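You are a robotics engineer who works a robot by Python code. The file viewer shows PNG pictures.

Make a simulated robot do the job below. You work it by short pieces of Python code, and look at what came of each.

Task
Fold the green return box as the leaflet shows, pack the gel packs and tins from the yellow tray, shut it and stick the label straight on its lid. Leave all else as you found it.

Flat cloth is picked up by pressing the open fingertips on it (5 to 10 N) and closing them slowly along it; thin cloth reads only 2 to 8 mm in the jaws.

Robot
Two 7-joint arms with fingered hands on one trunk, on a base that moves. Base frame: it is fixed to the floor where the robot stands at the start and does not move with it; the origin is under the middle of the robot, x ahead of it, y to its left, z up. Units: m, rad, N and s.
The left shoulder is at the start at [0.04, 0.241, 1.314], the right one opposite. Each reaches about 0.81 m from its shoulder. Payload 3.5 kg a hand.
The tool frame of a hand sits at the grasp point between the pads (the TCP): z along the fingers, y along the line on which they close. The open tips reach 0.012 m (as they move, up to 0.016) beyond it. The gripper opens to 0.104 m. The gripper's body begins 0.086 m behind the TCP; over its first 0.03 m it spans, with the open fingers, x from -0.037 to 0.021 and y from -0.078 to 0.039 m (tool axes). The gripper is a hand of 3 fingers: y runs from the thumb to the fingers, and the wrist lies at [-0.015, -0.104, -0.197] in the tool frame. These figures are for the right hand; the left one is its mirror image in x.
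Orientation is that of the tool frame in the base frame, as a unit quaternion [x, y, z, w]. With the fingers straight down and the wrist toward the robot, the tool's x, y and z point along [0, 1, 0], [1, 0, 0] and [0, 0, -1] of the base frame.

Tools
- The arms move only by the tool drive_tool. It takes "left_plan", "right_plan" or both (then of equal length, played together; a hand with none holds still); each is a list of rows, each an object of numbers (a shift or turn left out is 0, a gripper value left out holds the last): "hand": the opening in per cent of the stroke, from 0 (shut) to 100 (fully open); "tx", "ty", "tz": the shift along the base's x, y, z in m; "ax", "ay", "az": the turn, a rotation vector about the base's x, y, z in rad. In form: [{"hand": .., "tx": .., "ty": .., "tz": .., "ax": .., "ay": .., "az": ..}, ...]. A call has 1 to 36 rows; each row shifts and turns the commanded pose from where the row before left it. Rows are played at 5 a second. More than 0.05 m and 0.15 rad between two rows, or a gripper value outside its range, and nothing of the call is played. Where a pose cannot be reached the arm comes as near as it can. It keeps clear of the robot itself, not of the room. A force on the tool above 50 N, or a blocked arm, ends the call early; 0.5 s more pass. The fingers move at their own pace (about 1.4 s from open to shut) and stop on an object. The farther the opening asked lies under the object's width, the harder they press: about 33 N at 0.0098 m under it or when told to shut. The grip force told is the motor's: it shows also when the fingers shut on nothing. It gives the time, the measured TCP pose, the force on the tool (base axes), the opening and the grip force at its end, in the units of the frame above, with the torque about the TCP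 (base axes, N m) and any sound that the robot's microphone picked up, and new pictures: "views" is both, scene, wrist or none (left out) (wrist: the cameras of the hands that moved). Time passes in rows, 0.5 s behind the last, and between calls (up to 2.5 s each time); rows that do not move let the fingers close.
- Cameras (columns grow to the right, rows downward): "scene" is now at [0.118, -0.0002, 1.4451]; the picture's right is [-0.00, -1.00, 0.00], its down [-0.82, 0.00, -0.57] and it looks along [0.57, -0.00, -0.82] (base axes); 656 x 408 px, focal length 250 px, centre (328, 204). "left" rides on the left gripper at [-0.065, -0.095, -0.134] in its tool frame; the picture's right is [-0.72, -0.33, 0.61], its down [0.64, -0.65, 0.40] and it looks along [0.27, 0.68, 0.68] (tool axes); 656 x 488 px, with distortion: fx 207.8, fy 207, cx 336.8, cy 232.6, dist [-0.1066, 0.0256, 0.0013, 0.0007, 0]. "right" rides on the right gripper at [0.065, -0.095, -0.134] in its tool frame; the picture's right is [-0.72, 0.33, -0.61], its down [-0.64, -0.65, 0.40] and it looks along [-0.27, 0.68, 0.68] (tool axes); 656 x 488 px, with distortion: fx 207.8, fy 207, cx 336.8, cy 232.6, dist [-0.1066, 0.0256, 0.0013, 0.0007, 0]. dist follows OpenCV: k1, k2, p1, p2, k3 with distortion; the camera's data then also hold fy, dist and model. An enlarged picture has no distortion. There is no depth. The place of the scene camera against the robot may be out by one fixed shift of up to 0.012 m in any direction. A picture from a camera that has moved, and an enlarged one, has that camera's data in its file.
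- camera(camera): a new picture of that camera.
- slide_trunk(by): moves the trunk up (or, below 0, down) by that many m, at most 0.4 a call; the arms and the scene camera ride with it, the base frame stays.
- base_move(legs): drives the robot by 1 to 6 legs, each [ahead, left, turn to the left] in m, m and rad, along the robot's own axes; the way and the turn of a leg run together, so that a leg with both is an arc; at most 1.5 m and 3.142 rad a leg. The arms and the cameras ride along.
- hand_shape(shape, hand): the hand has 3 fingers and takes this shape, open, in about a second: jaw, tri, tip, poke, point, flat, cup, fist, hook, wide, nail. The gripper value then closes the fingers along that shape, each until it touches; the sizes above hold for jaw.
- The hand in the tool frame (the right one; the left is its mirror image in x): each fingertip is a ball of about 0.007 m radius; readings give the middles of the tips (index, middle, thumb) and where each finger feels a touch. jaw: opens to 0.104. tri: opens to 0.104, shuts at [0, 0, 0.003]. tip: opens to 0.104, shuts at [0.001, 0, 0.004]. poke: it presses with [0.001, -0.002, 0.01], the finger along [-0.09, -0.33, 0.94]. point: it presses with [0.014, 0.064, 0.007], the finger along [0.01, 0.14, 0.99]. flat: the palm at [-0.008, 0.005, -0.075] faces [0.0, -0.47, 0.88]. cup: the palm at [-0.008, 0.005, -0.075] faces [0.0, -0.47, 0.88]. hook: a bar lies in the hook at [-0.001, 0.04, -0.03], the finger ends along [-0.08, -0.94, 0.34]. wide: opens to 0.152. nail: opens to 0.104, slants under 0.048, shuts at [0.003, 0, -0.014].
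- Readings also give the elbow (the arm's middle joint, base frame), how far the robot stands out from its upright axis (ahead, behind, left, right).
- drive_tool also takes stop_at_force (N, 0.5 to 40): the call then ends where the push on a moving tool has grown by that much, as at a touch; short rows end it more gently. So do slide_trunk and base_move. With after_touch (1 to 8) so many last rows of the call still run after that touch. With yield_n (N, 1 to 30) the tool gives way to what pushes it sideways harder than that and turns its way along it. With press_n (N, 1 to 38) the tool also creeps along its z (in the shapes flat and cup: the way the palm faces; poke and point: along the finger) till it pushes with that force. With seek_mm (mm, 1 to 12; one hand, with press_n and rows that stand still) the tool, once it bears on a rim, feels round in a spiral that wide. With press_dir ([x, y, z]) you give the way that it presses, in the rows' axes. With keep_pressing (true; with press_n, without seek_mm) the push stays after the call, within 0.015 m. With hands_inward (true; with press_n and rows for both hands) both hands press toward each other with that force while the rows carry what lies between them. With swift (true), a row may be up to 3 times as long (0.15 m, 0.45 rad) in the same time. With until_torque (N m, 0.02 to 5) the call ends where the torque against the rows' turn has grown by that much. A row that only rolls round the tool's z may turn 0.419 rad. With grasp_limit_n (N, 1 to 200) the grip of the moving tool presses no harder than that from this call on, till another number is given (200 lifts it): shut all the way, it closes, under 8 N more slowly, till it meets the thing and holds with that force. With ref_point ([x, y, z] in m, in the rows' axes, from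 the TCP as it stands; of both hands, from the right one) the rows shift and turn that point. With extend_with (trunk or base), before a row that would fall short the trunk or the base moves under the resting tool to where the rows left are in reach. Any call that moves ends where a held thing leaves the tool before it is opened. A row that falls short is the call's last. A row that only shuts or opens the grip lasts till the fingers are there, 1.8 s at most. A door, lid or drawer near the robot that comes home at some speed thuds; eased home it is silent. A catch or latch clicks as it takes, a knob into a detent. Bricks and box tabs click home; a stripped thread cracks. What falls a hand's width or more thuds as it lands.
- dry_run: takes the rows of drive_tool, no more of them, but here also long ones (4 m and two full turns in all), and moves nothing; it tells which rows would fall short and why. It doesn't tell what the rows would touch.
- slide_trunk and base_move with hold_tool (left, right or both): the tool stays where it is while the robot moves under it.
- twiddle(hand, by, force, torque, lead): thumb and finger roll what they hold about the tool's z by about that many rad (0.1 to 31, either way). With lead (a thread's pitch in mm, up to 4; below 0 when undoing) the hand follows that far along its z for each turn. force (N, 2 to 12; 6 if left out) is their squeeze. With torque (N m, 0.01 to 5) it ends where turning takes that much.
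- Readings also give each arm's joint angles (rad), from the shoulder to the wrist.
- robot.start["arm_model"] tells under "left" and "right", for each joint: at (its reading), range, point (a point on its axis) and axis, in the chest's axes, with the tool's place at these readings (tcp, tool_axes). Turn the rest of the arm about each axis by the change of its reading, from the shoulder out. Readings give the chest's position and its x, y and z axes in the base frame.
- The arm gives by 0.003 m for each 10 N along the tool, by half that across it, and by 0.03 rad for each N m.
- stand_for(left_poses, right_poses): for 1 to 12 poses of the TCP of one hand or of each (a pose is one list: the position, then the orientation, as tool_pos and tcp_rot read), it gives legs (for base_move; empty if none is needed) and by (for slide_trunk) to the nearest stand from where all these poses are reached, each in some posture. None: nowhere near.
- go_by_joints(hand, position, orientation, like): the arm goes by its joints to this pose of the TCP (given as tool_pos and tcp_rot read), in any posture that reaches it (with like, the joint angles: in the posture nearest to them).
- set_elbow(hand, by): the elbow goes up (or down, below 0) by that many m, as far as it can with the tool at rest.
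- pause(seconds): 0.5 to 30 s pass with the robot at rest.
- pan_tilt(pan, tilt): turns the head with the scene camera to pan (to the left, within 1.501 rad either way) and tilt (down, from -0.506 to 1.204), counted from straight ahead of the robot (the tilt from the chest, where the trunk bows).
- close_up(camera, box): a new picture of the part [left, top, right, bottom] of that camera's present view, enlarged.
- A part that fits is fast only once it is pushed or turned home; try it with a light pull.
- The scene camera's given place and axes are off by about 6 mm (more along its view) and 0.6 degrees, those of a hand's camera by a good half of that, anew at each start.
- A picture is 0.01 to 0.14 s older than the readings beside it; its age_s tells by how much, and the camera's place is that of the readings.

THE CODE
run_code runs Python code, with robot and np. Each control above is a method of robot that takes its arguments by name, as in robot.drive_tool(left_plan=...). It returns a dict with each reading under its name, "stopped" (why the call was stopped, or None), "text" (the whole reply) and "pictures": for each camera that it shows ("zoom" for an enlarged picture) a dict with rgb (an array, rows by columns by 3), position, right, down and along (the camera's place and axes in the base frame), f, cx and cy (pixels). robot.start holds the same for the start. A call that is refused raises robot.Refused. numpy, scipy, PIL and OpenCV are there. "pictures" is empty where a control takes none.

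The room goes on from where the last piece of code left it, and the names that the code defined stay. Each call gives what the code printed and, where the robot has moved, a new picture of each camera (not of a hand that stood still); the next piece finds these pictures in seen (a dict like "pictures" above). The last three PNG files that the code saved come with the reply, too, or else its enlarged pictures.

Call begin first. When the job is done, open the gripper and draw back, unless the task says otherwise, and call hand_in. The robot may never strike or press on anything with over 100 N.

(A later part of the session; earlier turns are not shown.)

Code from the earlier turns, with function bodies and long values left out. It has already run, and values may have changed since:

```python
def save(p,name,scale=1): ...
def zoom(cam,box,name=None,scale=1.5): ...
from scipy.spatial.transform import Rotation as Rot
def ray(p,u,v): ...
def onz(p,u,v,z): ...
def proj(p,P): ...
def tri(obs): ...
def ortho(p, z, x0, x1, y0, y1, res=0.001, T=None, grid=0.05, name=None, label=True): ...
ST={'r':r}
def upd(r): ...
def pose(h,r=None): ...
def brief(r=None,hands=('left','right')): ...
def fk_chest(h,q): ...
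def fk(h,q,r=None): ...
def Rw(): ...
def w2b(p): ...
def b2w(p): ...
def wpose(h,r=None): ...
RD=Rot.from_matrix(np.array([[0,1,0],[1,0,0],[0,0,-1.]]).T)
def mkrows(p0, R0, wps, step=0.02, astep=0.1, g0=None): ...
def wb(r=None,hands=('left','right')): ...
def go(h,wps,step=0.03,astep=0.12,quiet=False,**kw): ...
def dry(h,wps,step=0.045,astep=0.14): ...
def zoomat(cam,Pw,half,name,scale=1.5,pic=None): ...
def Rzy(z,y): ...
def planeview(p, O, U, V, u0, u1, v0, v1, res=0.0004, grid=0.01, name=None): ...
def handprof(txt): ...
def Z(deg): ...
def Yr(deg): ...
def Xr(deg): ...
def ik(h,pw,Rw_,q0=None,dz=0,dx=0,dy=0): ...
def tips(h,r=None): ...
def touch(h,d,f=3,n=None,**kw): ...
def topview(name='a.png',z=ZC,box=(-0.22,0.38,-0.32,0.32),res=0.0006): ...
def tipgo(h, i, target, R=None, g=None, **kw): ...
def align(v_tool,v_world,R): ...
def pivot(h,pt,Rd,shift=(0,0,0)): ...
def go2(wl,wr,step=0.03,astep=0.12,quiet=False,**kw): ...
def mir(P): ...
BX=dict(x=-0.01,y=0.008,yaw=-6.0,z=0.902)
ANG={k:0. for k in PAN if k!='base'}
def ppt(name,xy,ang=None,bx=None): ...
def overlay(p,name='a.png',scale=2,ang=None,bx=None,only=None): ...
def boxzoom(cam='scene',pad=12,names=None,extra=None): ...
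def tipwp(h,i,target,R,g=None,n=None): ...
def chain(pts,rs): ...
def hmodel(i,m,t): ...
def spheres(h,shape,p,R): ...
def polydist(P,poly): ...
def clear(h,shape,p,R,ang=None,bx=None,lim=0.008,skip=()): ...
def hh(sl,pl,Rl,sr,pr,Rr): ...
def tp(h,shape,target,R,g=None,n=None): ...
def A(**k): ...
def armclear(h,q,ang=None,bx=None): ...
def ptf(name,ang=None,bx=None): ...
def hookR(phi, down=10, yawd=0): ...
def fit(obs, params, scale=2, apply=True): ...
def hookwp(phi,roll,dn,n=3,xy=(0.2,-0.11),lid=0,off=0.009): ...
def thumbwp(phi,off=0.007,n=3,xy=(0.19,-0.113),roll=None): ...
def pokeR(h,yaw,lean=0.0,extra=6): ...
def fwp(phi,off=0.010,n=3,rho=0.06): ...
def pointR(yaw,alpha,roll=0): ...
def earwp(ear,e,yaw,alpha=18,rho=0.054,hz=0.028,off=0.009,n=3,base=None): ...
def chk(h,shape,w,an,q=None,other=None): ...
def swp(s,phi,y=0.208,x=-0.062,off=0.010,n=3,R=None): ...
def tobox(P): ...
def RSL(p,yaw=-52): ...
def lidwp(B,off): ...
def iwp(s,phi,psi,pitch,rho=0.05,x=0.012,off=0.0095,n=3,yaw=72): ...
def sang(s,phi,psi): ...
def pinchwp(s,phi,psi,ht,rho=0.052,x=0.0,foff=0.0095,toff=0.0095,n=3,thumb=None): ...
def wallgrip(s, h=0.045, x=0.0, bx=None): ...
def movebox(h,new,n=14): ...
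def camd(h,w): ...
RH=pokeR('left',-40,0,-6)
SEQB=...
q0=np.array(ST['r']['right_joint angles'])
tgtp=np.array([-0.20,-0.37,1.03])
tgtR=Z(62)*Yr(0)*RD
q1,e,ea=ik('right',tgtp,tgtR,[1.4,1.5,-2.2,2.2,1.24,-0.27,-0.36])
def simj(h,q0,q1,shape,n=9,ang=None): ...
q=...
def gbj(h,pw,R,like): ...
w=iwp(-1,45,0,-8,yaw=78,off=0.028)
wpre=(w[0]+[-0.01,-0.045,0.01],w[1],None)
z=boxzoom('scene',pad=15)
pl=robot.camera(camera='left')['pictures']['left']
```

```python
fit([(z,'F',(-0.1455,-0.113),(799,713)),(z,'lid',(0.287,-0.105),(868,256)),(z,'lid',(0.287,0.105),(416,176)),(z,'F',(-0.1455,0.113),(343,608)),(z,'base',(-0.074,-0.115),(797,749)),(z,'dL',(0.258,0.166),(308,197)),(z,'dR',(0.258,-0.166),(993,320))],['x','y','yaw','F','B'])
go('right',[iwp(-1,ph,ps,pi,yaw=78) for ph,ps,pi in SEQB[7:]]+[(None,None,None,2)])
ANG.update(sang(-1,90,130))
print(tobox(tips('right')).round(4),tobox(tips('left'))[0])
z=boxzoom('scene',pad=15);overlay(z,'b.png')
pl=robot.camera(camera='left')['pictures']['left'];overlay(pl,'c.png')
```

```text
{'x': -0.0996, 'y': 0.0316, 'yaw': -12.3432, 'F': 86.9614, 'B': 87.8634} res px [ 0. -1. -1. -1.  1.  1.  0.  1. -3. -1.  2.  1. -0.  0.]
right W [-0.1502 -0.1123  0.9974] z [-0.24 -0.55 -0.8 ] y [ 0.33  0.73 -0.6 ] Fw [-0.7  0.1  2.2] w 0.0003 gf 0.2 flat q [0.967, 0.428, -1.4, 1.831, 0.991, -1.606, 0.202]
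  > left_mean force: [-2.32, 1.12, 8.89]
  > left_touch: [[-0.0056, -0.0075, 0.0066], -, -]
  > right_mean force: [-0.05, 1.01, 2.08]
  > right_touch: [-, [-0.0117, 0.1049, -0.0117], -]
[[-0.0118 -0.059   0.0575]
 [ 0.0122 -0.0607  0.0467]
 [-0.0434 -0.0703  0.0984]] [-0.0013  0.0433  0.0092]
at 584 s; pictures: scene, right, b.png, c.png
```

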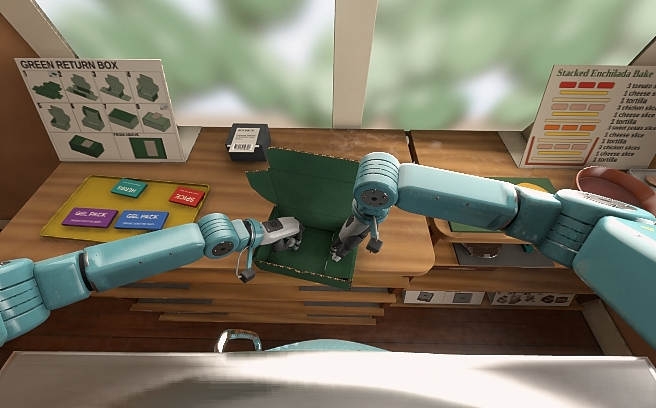

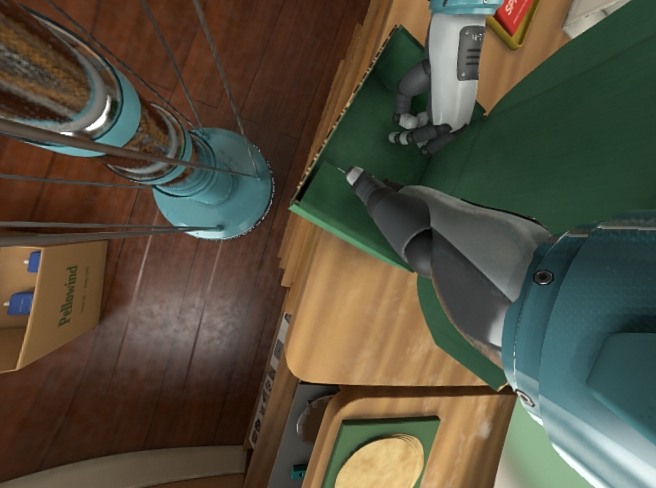

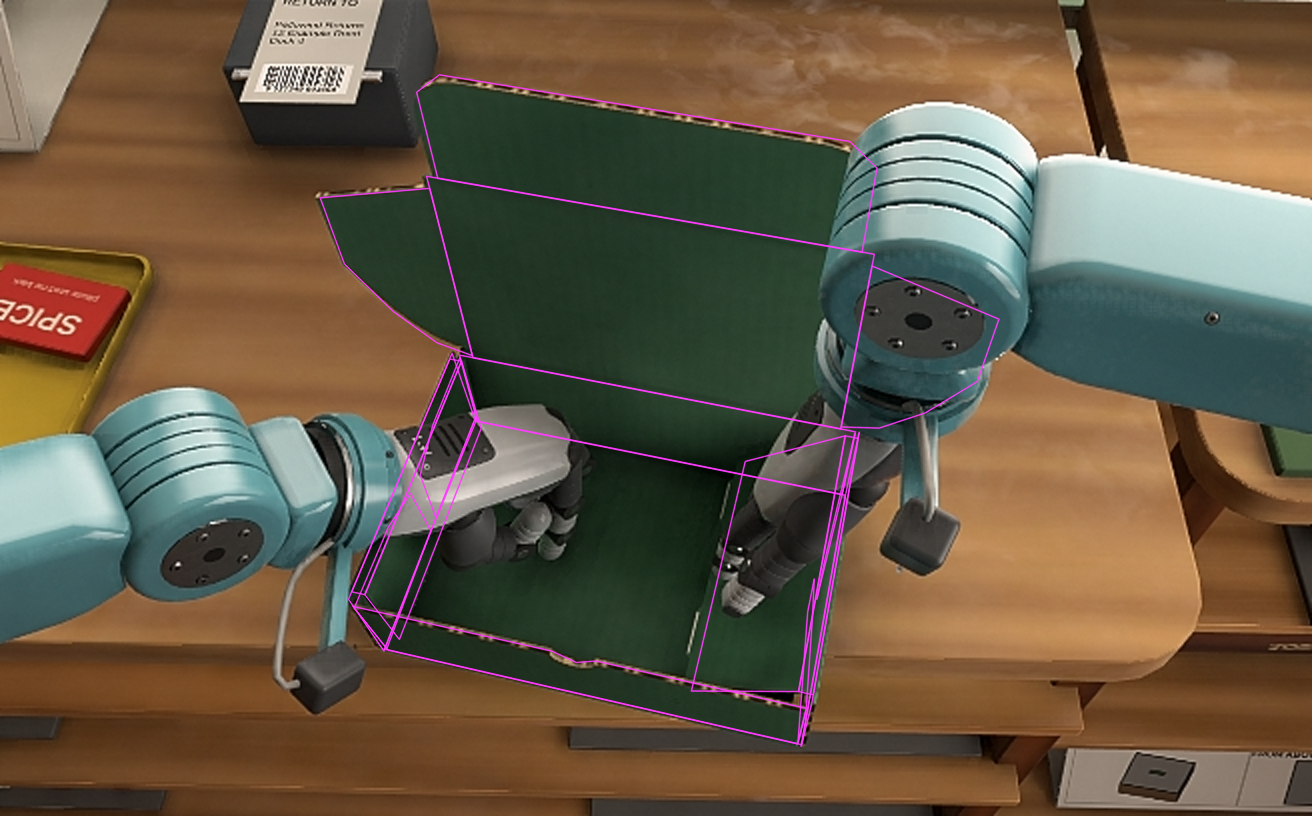

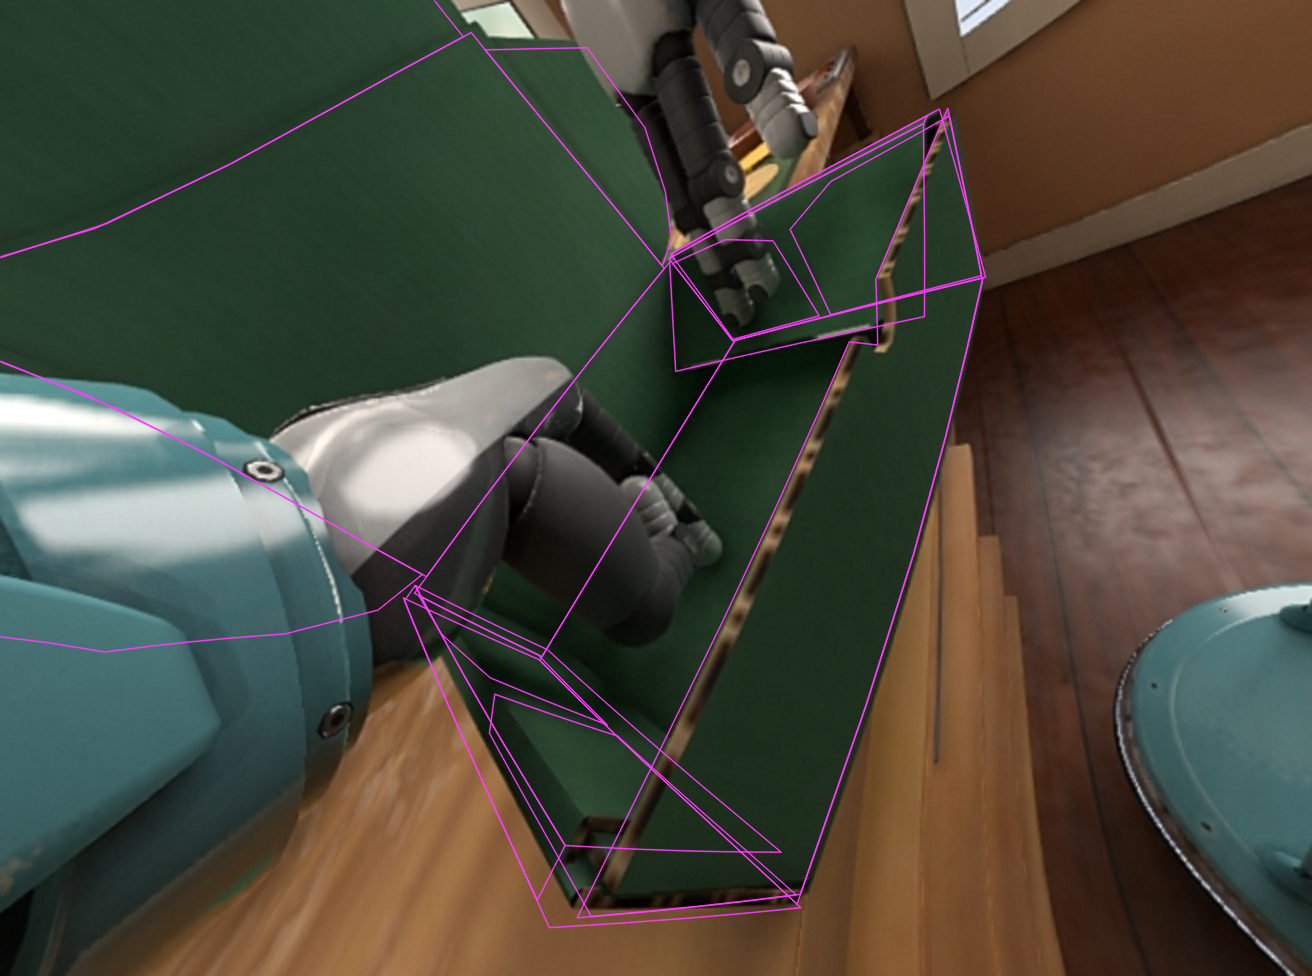

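```python
go('right',[iwp(-1,ph,ps,pi,yaw=78,off=0.012) for ph,ps,pi in [(90,110,32),(88,90,25),(80,75,18),(72,60,12),(62,52,8)]],quiet=True)
p,R=wpose('right');go('right',[(p+[0,-0.02,0.04],R,None)])
ANG.update(sang(-1,66,82))
z=boxzoom('scene',pad=15);overlay(z,'b.png')
pl=robot.camera(camera='left')['pictures']['left'];overlay(pl,'c.png')
PS=[pinchwp(-1,66,82,0,foff=0.03,thumb=(-0.085,0.075)),pinchwp(-1,66,82,0,thumb=(-0.07,0.06)),pinchwp(-1,78,85,0,thumb=(-0.045,0.055)),pinchwp(-1,89,92,0,thumb=(-0.02,0.052))]+[pinchwp(-1,90,ps,ht) for ps,ht in [(105,.05),(120,.046),(135,.042),(148,.037),(158,.033),(167,.029)]]
PA=[(66,82),(66,82),(78,85),(89,92),(90,105),(90,120),(90,135),(90,148),(90,158),(90,167)]
q=None
for w,a in zip(PS,PA):
    print(a,round(w[2]),camd('right',w),end=' ');q=chk('right',('jaw',w[2]),w,sang(-1,*a),q,other='poke')
```

```text
right W [-0.171  -0.22    1.0593] z [-0.06 -0.14 -0.99] y [ 0.4   0.9  -0.15] Fw [0.5 0.3 0.4] w 0.0003 gf 0.1 flat q [0.785, 1.199, -1.145, 2.335, 1.166, -1.021, -0.065]
  > left_touch: [[-0.0061, -0.0082, 0.0074], -, -]
(66, 82) 83 (0.338, 1.08) [-0.133 -0.122  1.005] [ 0.2   0.85 -0.7   1.88  1.82 -0.69 -1.25] ikerr 0.0 0.0 |   | palm-m3:130
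(66, 82) 79 (0.331, 1.06) [-0.131 -0.11   0.989] [ 0.21  0.79 -0.73  1.83  1.79 -0.68 -1.27] ikerr 0.0 0.0 | IR/i3:1 IR/m3:0  | i1-m3:118
(78, 85) 76 (0.318, 1.06) [-0.125 -0.086  0.982] [ 0.27  0.73 -0.79  1.81  1.69 -0.66 -1.18] ikerr 0.0 0.0 | IR/i3:0 IR/m3:0  | palm-m2:93
(89, 92) 66 (0.304, 1.07) [-0.12  -0.064  0.973] [ 0.34  0.66 -0.86  1.81  1.41 -0.7  -0.91] ikerr 0.0 0.0 | IR/i3:0 IR/m3:0  | palm-m2:68
(90, 105) 55 (0.297, 1.07) [-0.119 -0.057  0.965] [ 0.39  0.61 -0.9   1.81  1.21 -0.79 -0.72] ikerr 0.0 0.0 | eBR/t3:8 SR/t3:1 IR/i3:0 IR/m3:0  | i1-m2:62
(90, 120) 50 (0.292, 1.08) [-0.119 -0.058  0.956] [ 0.44  0.56 -0.94  1.81  1.04 -0.92 -0.56] ikerr 0.0 0.0 | eBR/t3:8 SR/t3:1 IR/i3:0 IR/m3:0  | palm-m1:57
(90, 135) 44 (0.288, 1.09) [-0.12  -0.061  0.947] [ 0.49  0.52 -0.98  1.79  0.94 -1.04 -0.46] ikerr 0.0 0.0 | eBR/t3:7 SR/t2:6 SR/t3:0 IR/i3:-1 IR/m3:-1  | i1-m1:57
(90, 148) 36 (0.286, 1.09) [-0.121 -0.064  0.94 ] [ 0.51  0.49 -1.    1.77  0.89 -1.11 -0.42] ikerr 0.0 0.0 | eBR/t3:5 SR/t2:3 SR/t3:-1 spR/t2:7 IR/i3:-1 IR/m3:-1  | i1-m1:62
(90, 158) 29 (0.285, 1.09) [-0.121 -0.068  0.936] [ 0.53  0.47 -1.02  1.76  0.87 -1.14 -0.4 ] ikerr 0.0 0.0 | eBR/t3:4 SR/t2:1 SR/t3:-2 spR/t2:5 IR/i3:-2 IR/m3:-2  | i1-m1:67
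(90, 167) 22 (0.285, 1.09) [-0.122 -0.071  0.932] [ 0.53  0.47 -1.03  1.75  0.86 -1.15 -0.4 ] ikerr 0.0 0.0 | eFR/t3:8 eBR/t2:7 eBR/t3:3 SR/t1:7 SR/t2:0 SR/t3:-3 spR/t1:7 spR/t2:5 IR/i3:-3 IR/m3:-3  | i1-m1:73
at 589 s; pictures: scene, right, b.png, c.png
```

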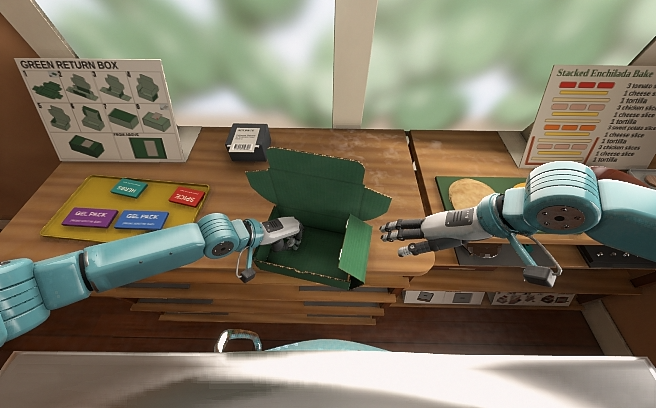

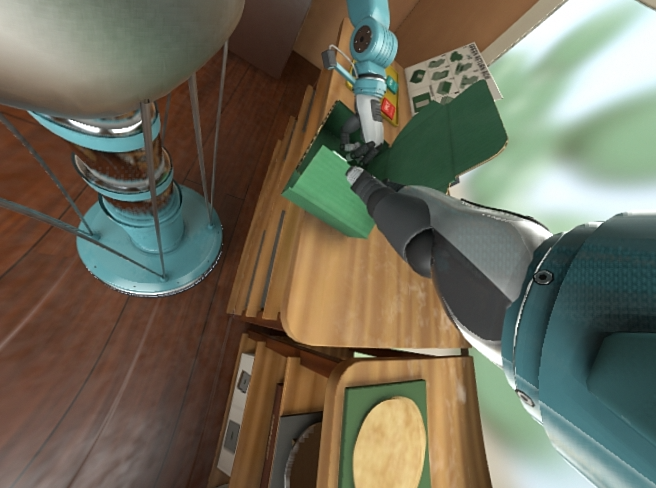

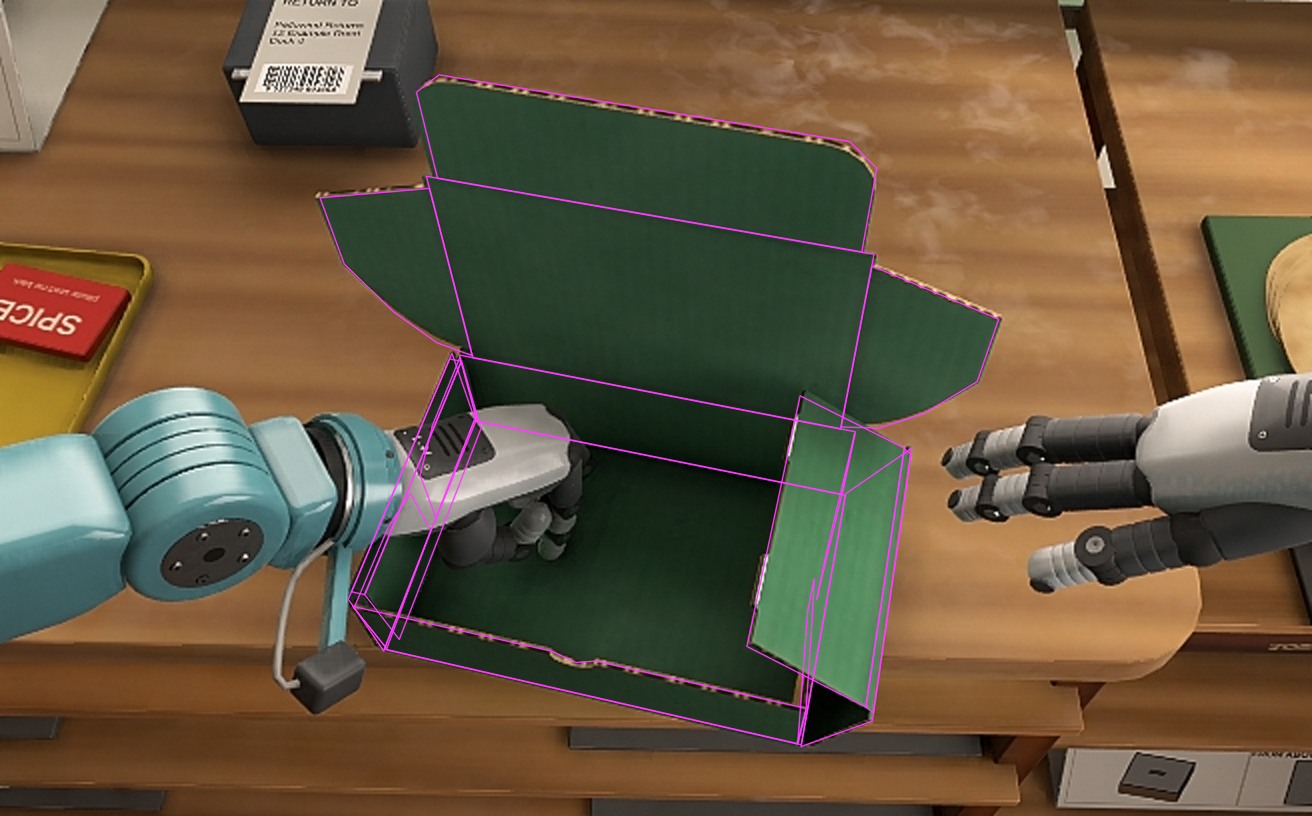

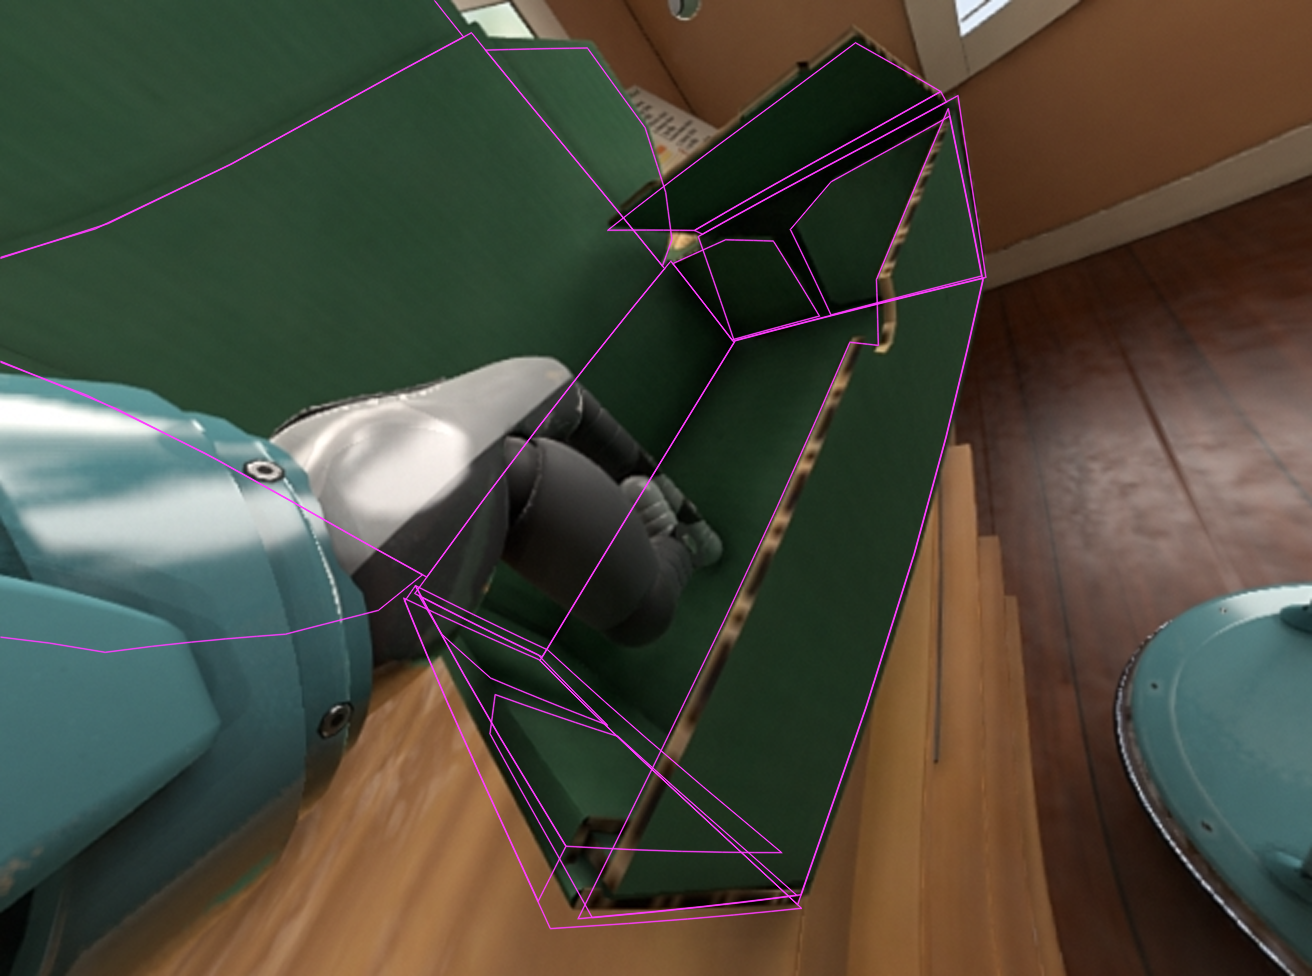

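```python
upd(robot.hand_shape(shape='jaw',hand='right'))
w=PS[0]
go('right',[(w[0]+[0,-0.02,0.05],w[1],w[2]),w],step=0.02,quiet=True)
go('right',PS[1:7]+[(None,None,None,2)])
ANG.update(sang(-1,90,135))
print(tobox(tips('right')).round(4),tobox(tips('left'))[0])
z=boxzoom('scene',pad=15);overlay(z,'b.png')
pl=robot.camera(camera='left')['pictures']['left'];overlay(pl,'c.png')
```

```text
right W [-0.1178 -0.063   0.9483] z [-0.01  0.   -1.  ] y [0.21 0.98 0.  ] Fw [-0.1  0.9  3.1] w 0.0449 gf 0.1 jaw q [0.876, 0.639, -1.48, 1.792, 1.07, -0.73, -0.229]
  > left_mean force: [-0.01, 0.45, 8.89]
  > left_touch: [[-0.0057, -0.0078, 0.0072], -, -]
  > right_mean force: [-0.71, 1.08, 2.6]
  > right_touch: [[0.006, 0.0245, 0.0091], [-0.0134, 0.0283, 0.013], -]
[[-0.0036 -0.0657  0.0426]
 [ 0.0133 -0.0661  0.0424]
 [ 0.0016 -0.1263  0.0427]] [0.0022 0.043  0.0087]
at 596 s; pictures: scene, right, b.png, c.png
```

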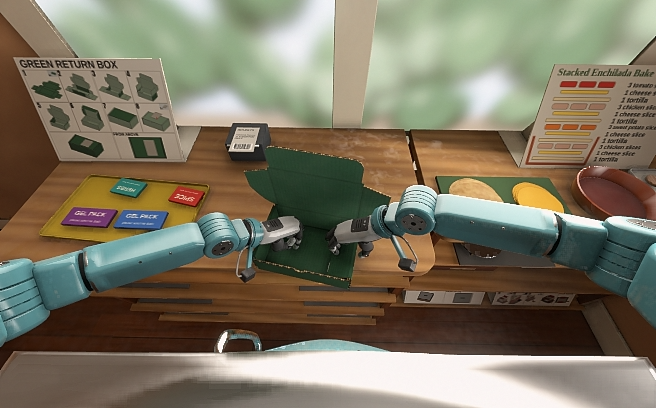

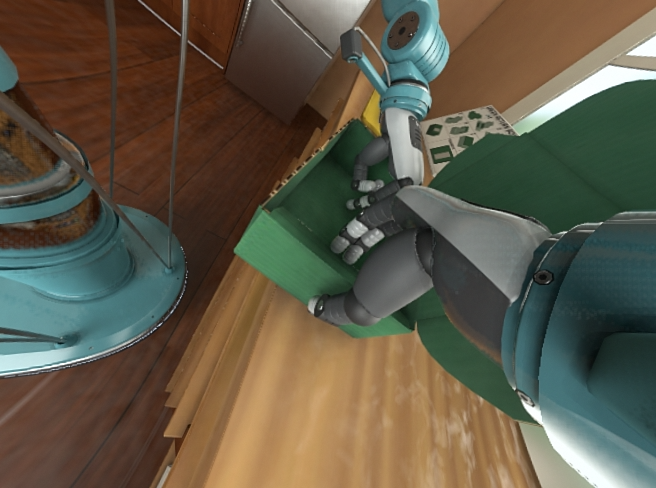

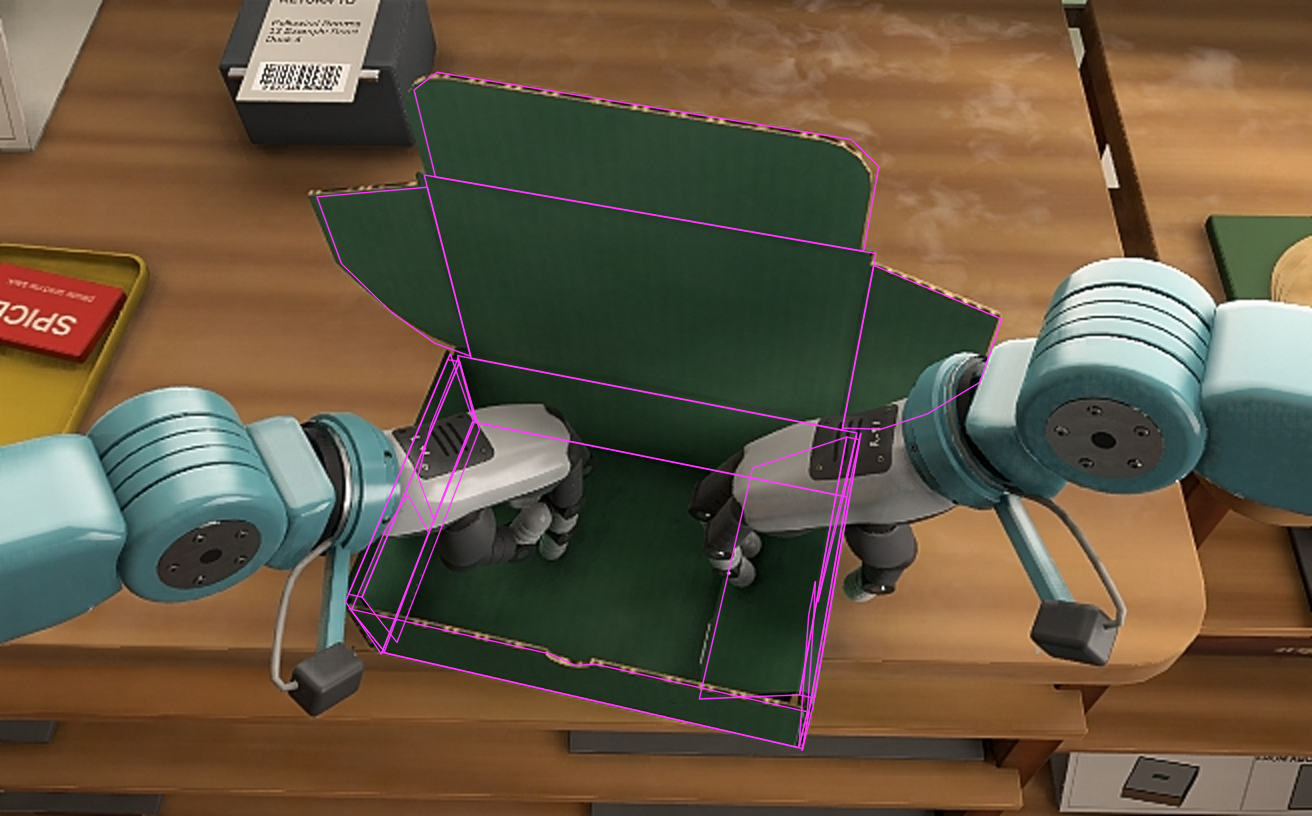

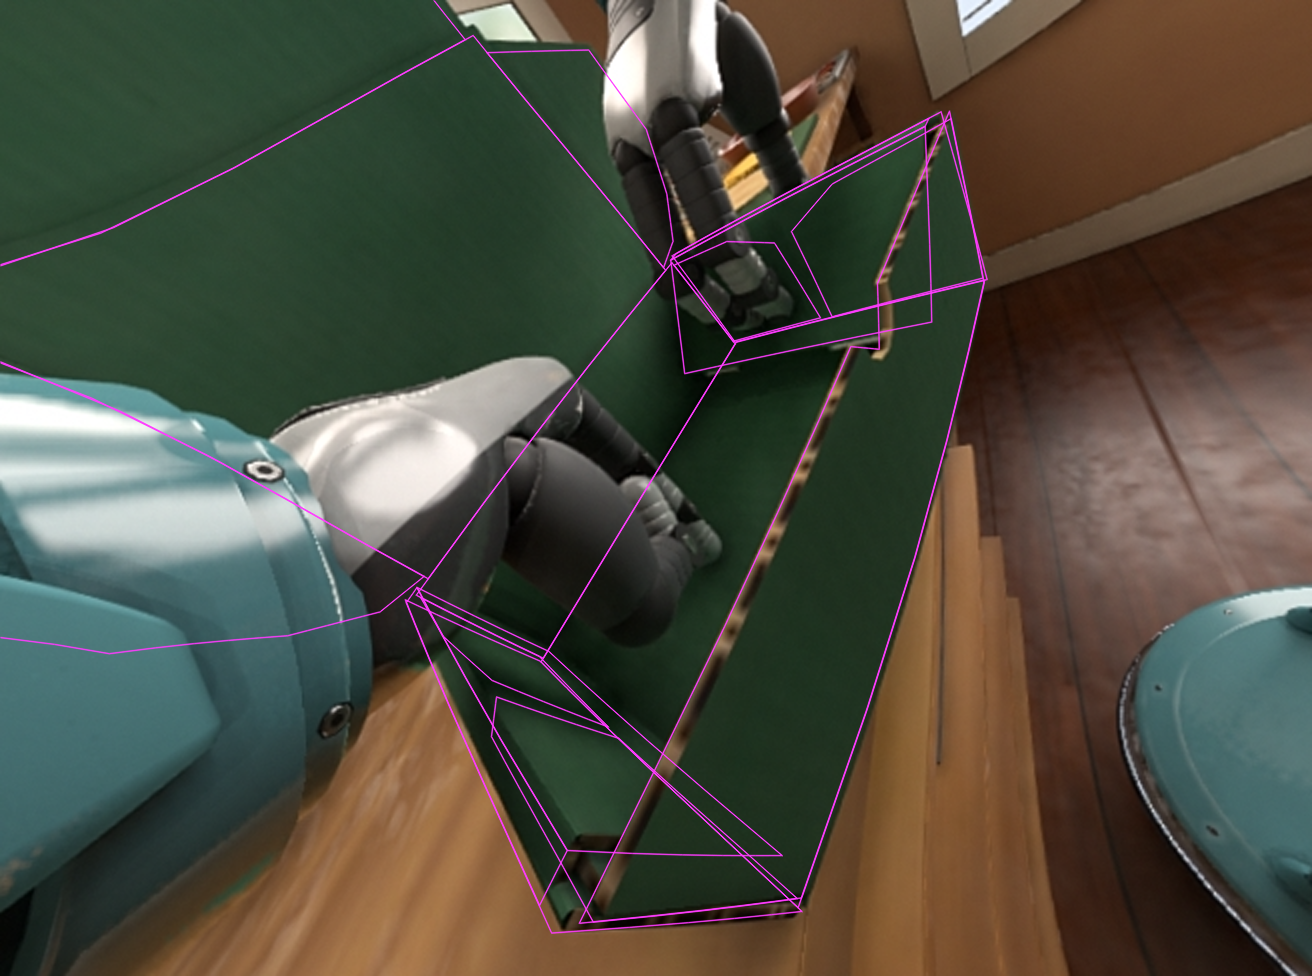

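```python
BX['y']+=0.0015
PS=[pinchwp(-1,90,ps,ht) for ps,ht in [(148,.037),(158,.033),(167,.029)]]
go('right',PS+[(None,None,None,2)])
r=go('right',[(None,None,15,5)],yield_n=3)
r=go('right',[(None,None,9,6)],yield_n=3)
print(tobox(tips('right')).round(4),tobox(tips('left'))[0])
ANG.update(SR=90,spR=90,IR=90,eFR=90,eBR=90)
z=boxzoom('scene',pad=15);overlay(z,'b.png')
```

```text
right W [-0.1226 -0.0682  0.9318] z [-0.03 -0.14 -0.99] y [ 0.21  0.97 -0.14] Fw [0.8 1.5 4.9] w 0.0258 gf 10.3 jaw q [0.897, 0.571, -1.511, 1.761, 0.991, -0.874, -0.141]
  > left_mean force: [-1.28, 1.42, 9.59]
  > left_touch: [[-0.0059, -0.007, 0.0069], -, -]
  > right_mean force: [-0.28, 2.38, 5.19]
  > right_touch: [[0.0062, 0.0146, 0.0051], [-0.013, 0.0158, 0.0085], [0.0006, -0.012, 0.0004]]
right W [-0.1232 -0.0705  0.9318] z [-0.03 -0.15 -0.99] y [ 0.21  0.97 -0.15] Fw [-1.4 -4.2  2.9] w 0.0211 gf 20.4 jaw q [0.899, 0.572, -1.511, 1.761, 0.993, -0.88, -0.143]
  > left_mean force: [-0.6, 1.59, 9.26]
  > left_touch: [[-0.0055, -0.0075, 0.0066], -, -]
  > right_mean force: [0.16, -0.27, 4.08]
  > right_touch: [[0.0051, 0.0102, 0.0034], [-0.0107, 0.0098, 0.0048], [0.0013, -0.0088, 0.0005]]
right W [-0.1225 -0.0716  0.9323] z [-0.03 -0.15 -0.99] y [ 0.21  0.97 -0.15] Fw [-0.7 -2.1  0.9] w 0.0144 gf 16.6 jaw q [0.897, 0.576, -1.513, 1.763, 0.993, -0.88, -0.143]
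  > left_mean force: [0.98, 2.26, 8.45]
  > left_touch: [[-0.0065, -0.0093, 0.0074], -, -]
  > right_mean force: [0.14, -3.68, 1.32]
  > right_touch: [[0.0058, 0.0058, 0.0024], [-0.0109, 0.006, 0.0023], [0.001, -0.0045, -0.0001]]
[[-0.0061 -0.0982  0.027 ]
 [ 0.0113 -0.0974  0.027 ]
 [-0.0019 -0.1165  0.0304]] [0.0025 0.0419 0.0098]
at 603 s; pictures: scene, right, b.png
```

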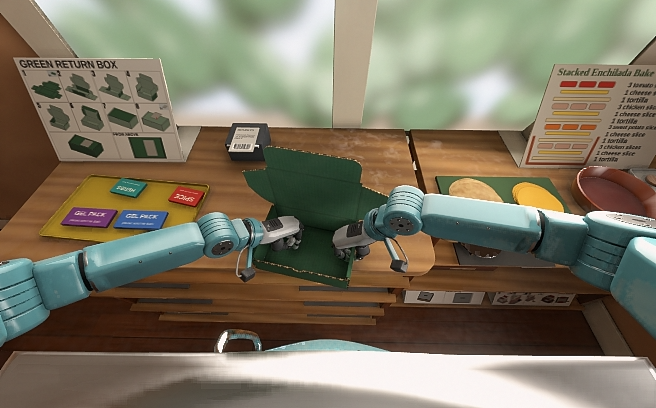

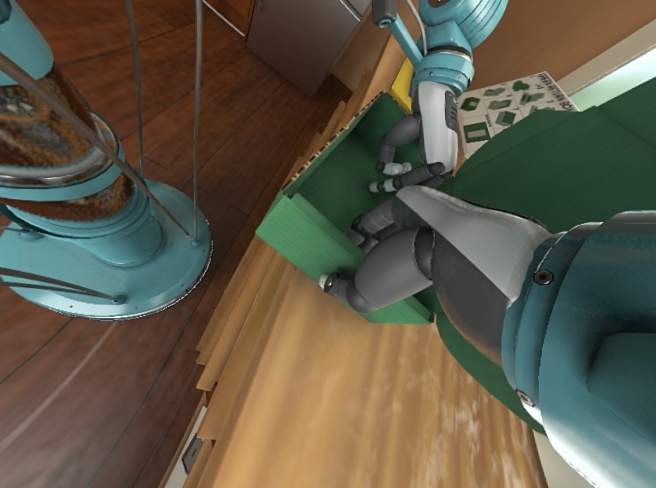

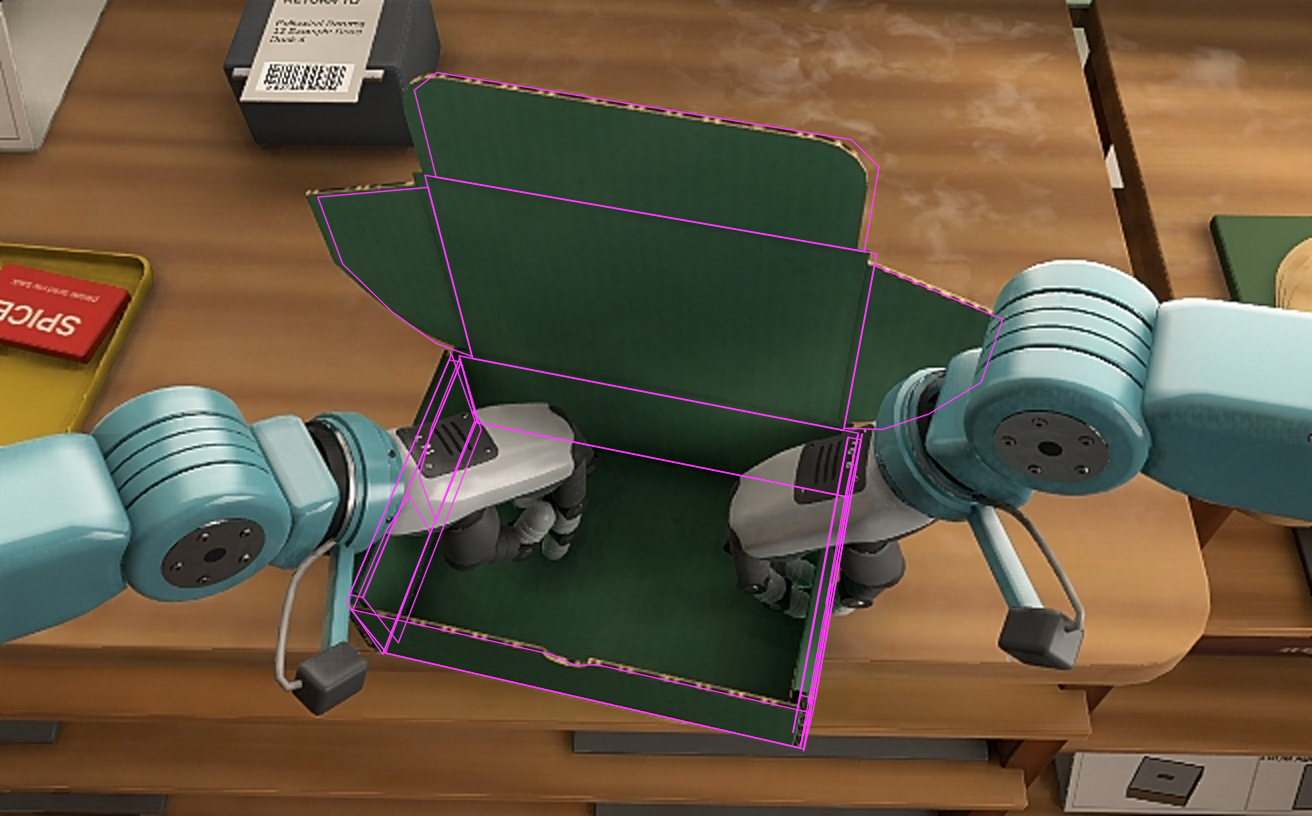

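```python
r=go('right',[(None,None,4,7)],yield_n=3)
print(r['text'][-600:])
print(tobox(tips('right')).round(4),tobox(tips('left'))[0])
```

```text
right W [-0.1236 -0.0707  0.9319] z [-0.03 -0.14 -0.99] y [ 0.21  0.97 -0.15] Fw [-1.6 -2.8  1.1] w 0.0095 gf 17.5 jaw q [0.899, 0.576, -1.511, 1.765, 0.995, -0.878, -0.143]
  > left_mean force: [0.53, 1.73, 8.72]
  > left_touch: [[-0.0057, -0.0083, 0.006], -, -]
  > right_mean force: [0.35, -2.55, 1.19]
  > right_touch: [[0.0046, 0.0048, 0.0039], [-0.0106, 0.0046, 0.0045], [0.0008, -0.0047, 0.0012]]
 0.0033], [0.0009, -0.0099, 0.0022]]
right_touch: [[0.0046, 0.0048, 0.0039], [-0.0106, 0.0046, 0.0045], [0.0008, -0.0047, 0.0012]]
right_joint angles: [0.899, 0.576, -1.511, 1.765, 0.995, -0.878, -0.143]
right_elbow: [0.4645, -0.5253, 1.2153]
right joints allow a turn about the tool's z of: [2.094, -2.793]
trunk travel left (down, up): [-0.481, 0.273]
robot x, y, heading: [0.0963, -0.2722, 0.412]
stands out: [0.433, 0.24, 0.492, 0.443]
chest position: [0.1021, -0.269, 1.3859]
chest axes: [[0.9159, 0.4005, -0.0277], [-0.4006, 0.9162, 0.0001], [0.0254, 0.011, 0.9996]]
head pan, tilt: [0.0, 0.97]
[[-0.0066 -0.098   0.0261]
 [ 0.0093 -0.0968  0.0251]
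 [-0.0021 -0.1167  0.0292]] [0.0015 0.0422 0.0089]
at 604 s; pictures: scene, right
```

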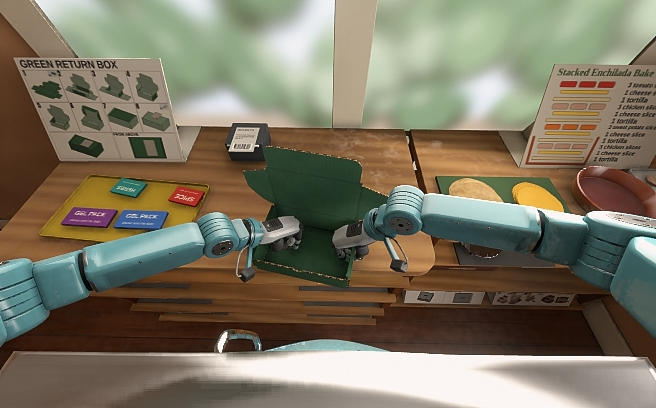

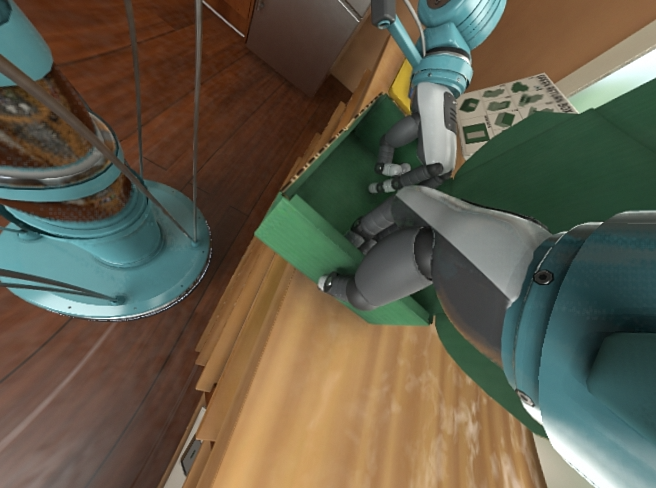

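```python
print(r['text'][:900]);print([k for k in r if 'sound' in k or 'hear' in k])
zz=zoomat('left',ppt('base',[0,-0.105,0.015]),90,'a.png',2)
zz2=zoomat('scene',ppt('base',[0,-0.105,0.03]),45,'b.png',2)
```

```text
time: 604.3
left_tool_pos: [0.4205, -0.0398, 0.9117]
left_tcp_rot: [0.857, 0.5, 0.022, 0.124]
left_force: [-0.2, 2.7, 9.4]
left_mean force: [0.53, 1.73, 8.72]
left_still pressing with: 9
left_wrist_torque: [-0.04, 0.11, -0.02]
left_width: 0.0003
left_grasp_force: 0.1
left_shape: poke
left_fingertips: [[-0.004, -0.0093, -0.0011], [0.0087, -0.0045, -0.0471], [-0.0066, -0.0032, -0.0412]]
left_touch: [[-0.0057, -0.0083, 0.006], -, -]
left_joint angles: [0.625, 0.73, -1.33, 1.674, 0.838, -0.342, 0.07]
left_elbow: [0.0829, 0.1859, 1.1886]
right_tool_pos: [0.4355, -0.1853, 0.9319]
right_tcp_rot: [-0.096, 0.993, -0.073, 0.008]
right_force: [-0.4, -3.2, 1.1]
right_mean force: [0.35, -2.55, 1.19]
right_wrist_torque: [0.01, -0.01, 0.0]
right_width: 0.0095
right_grasp_force: 17.5
right_shape: jaw
right_fingertips: [[0.0053, 0.0091, 0.0025], [-0.0106, 0.0103, 0.0033], [0.0009, -0.0099, 0.0022]]
right
[]
at 604 s; pictures: a.png, b.png
```

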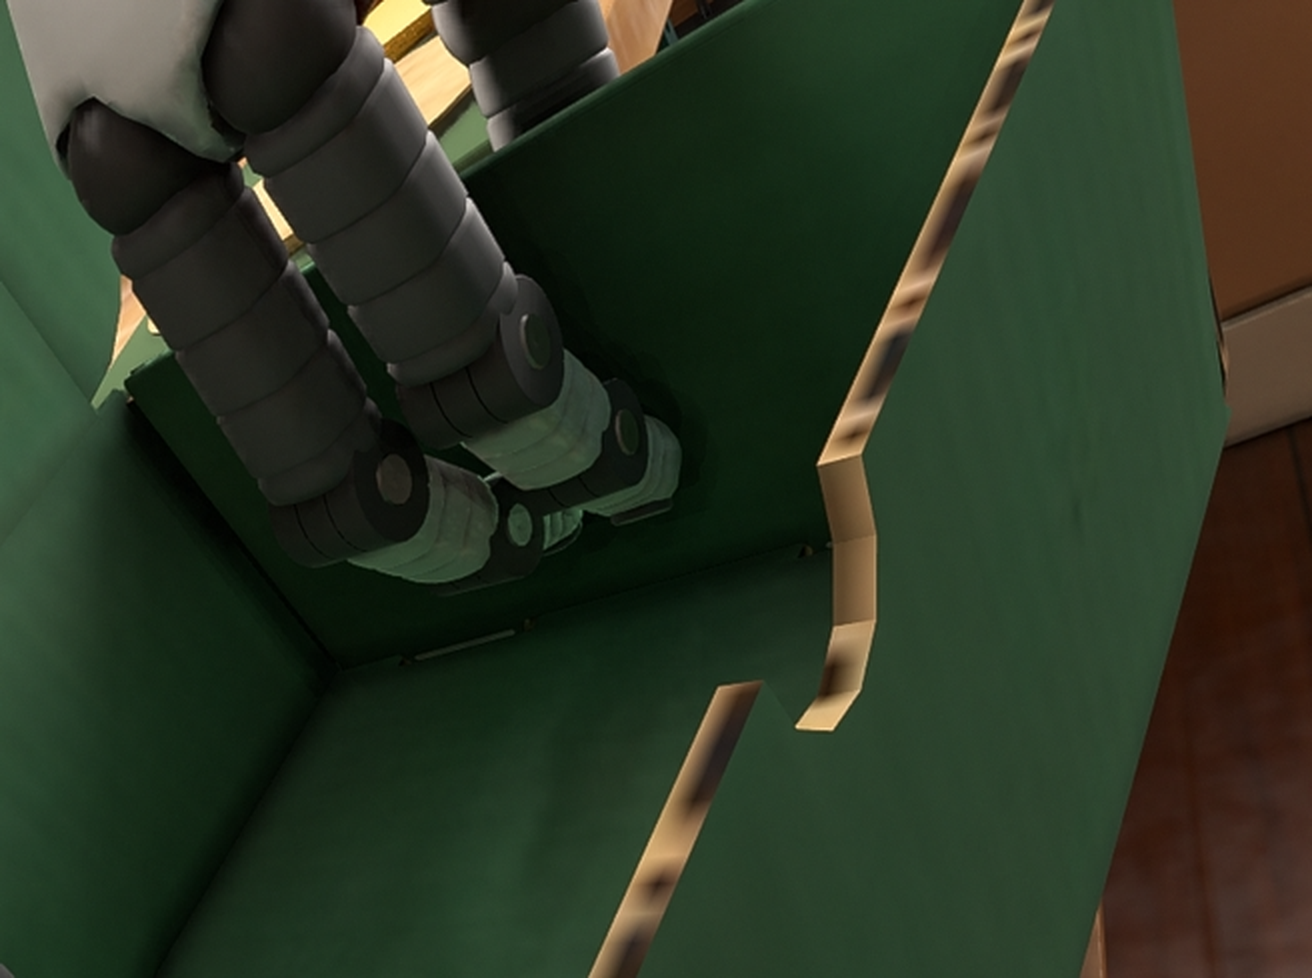

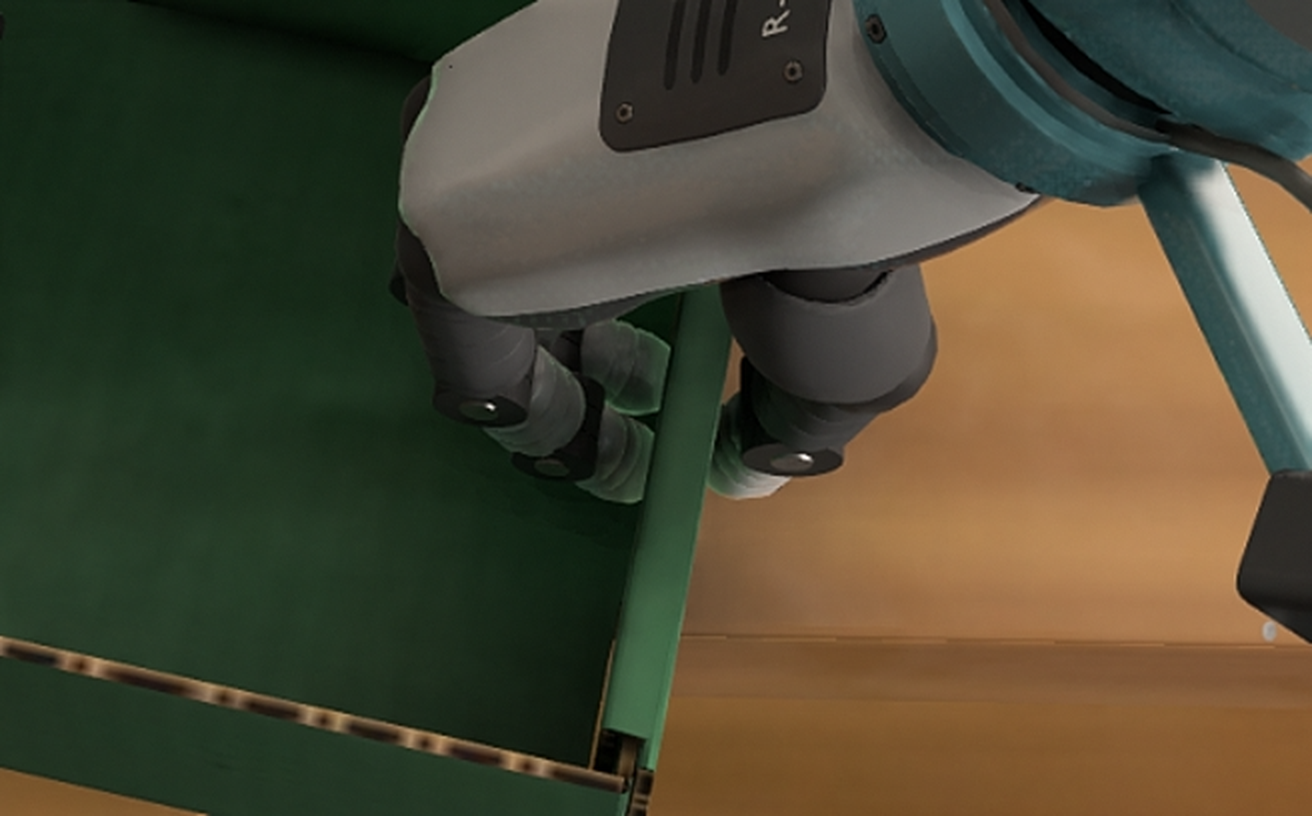

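```python
r=go('right',[(None,None,16,5)])
print([l for l in r['text'].split('\n') if 'sound' in l or 'click' in l])
r=go('right',[(None,None,36,4)])
zz=zoomat('left',ppt('base',[0,-0.105,0.015]),90,'a.png',2)
```

```text
right W [-0.1237 -0.0704  0.9324] z [-0.03 -0.14 -0.99] y [ 0.21  0.97 -0.15] Fw [-0.8  0.8 -0.4] w 0.0159 gf 0.1 jaw q [0.899, 0.576, -1.511, 1.766, 0.991, -0.88, -0.14]
  > left_mean force: [-0.32, 1.92, 9.28]
  > left_touch: [[-0.0056, -0.0078, 0.0069], -, -]
  > right_mean force: [0.34, -0.55, 0.28]
  > heard: click, click, click, click
['heard: click, click, click, click']
right W [-0.1237 -0.0704  0.9324] z [-0.03 -0.14 -0.99] y [ 0.21  0.97 -0.15] Fw [-0.9 -0.1  0.4] w 0.0367 gf 0.1 jaw q [0.899, 0.576, -1.511, 1.766, 0.991, -0.88, -0.14]
  > left_mean force: [0.01, 1.49, 8.99]
  > left_touch: [[-0.0067, -0.0073, 0.0072], -, -]
  > right_mean force: [-0.41, 0.12, -0.23]
at 608 s; pictures: scene, right, a.png
```

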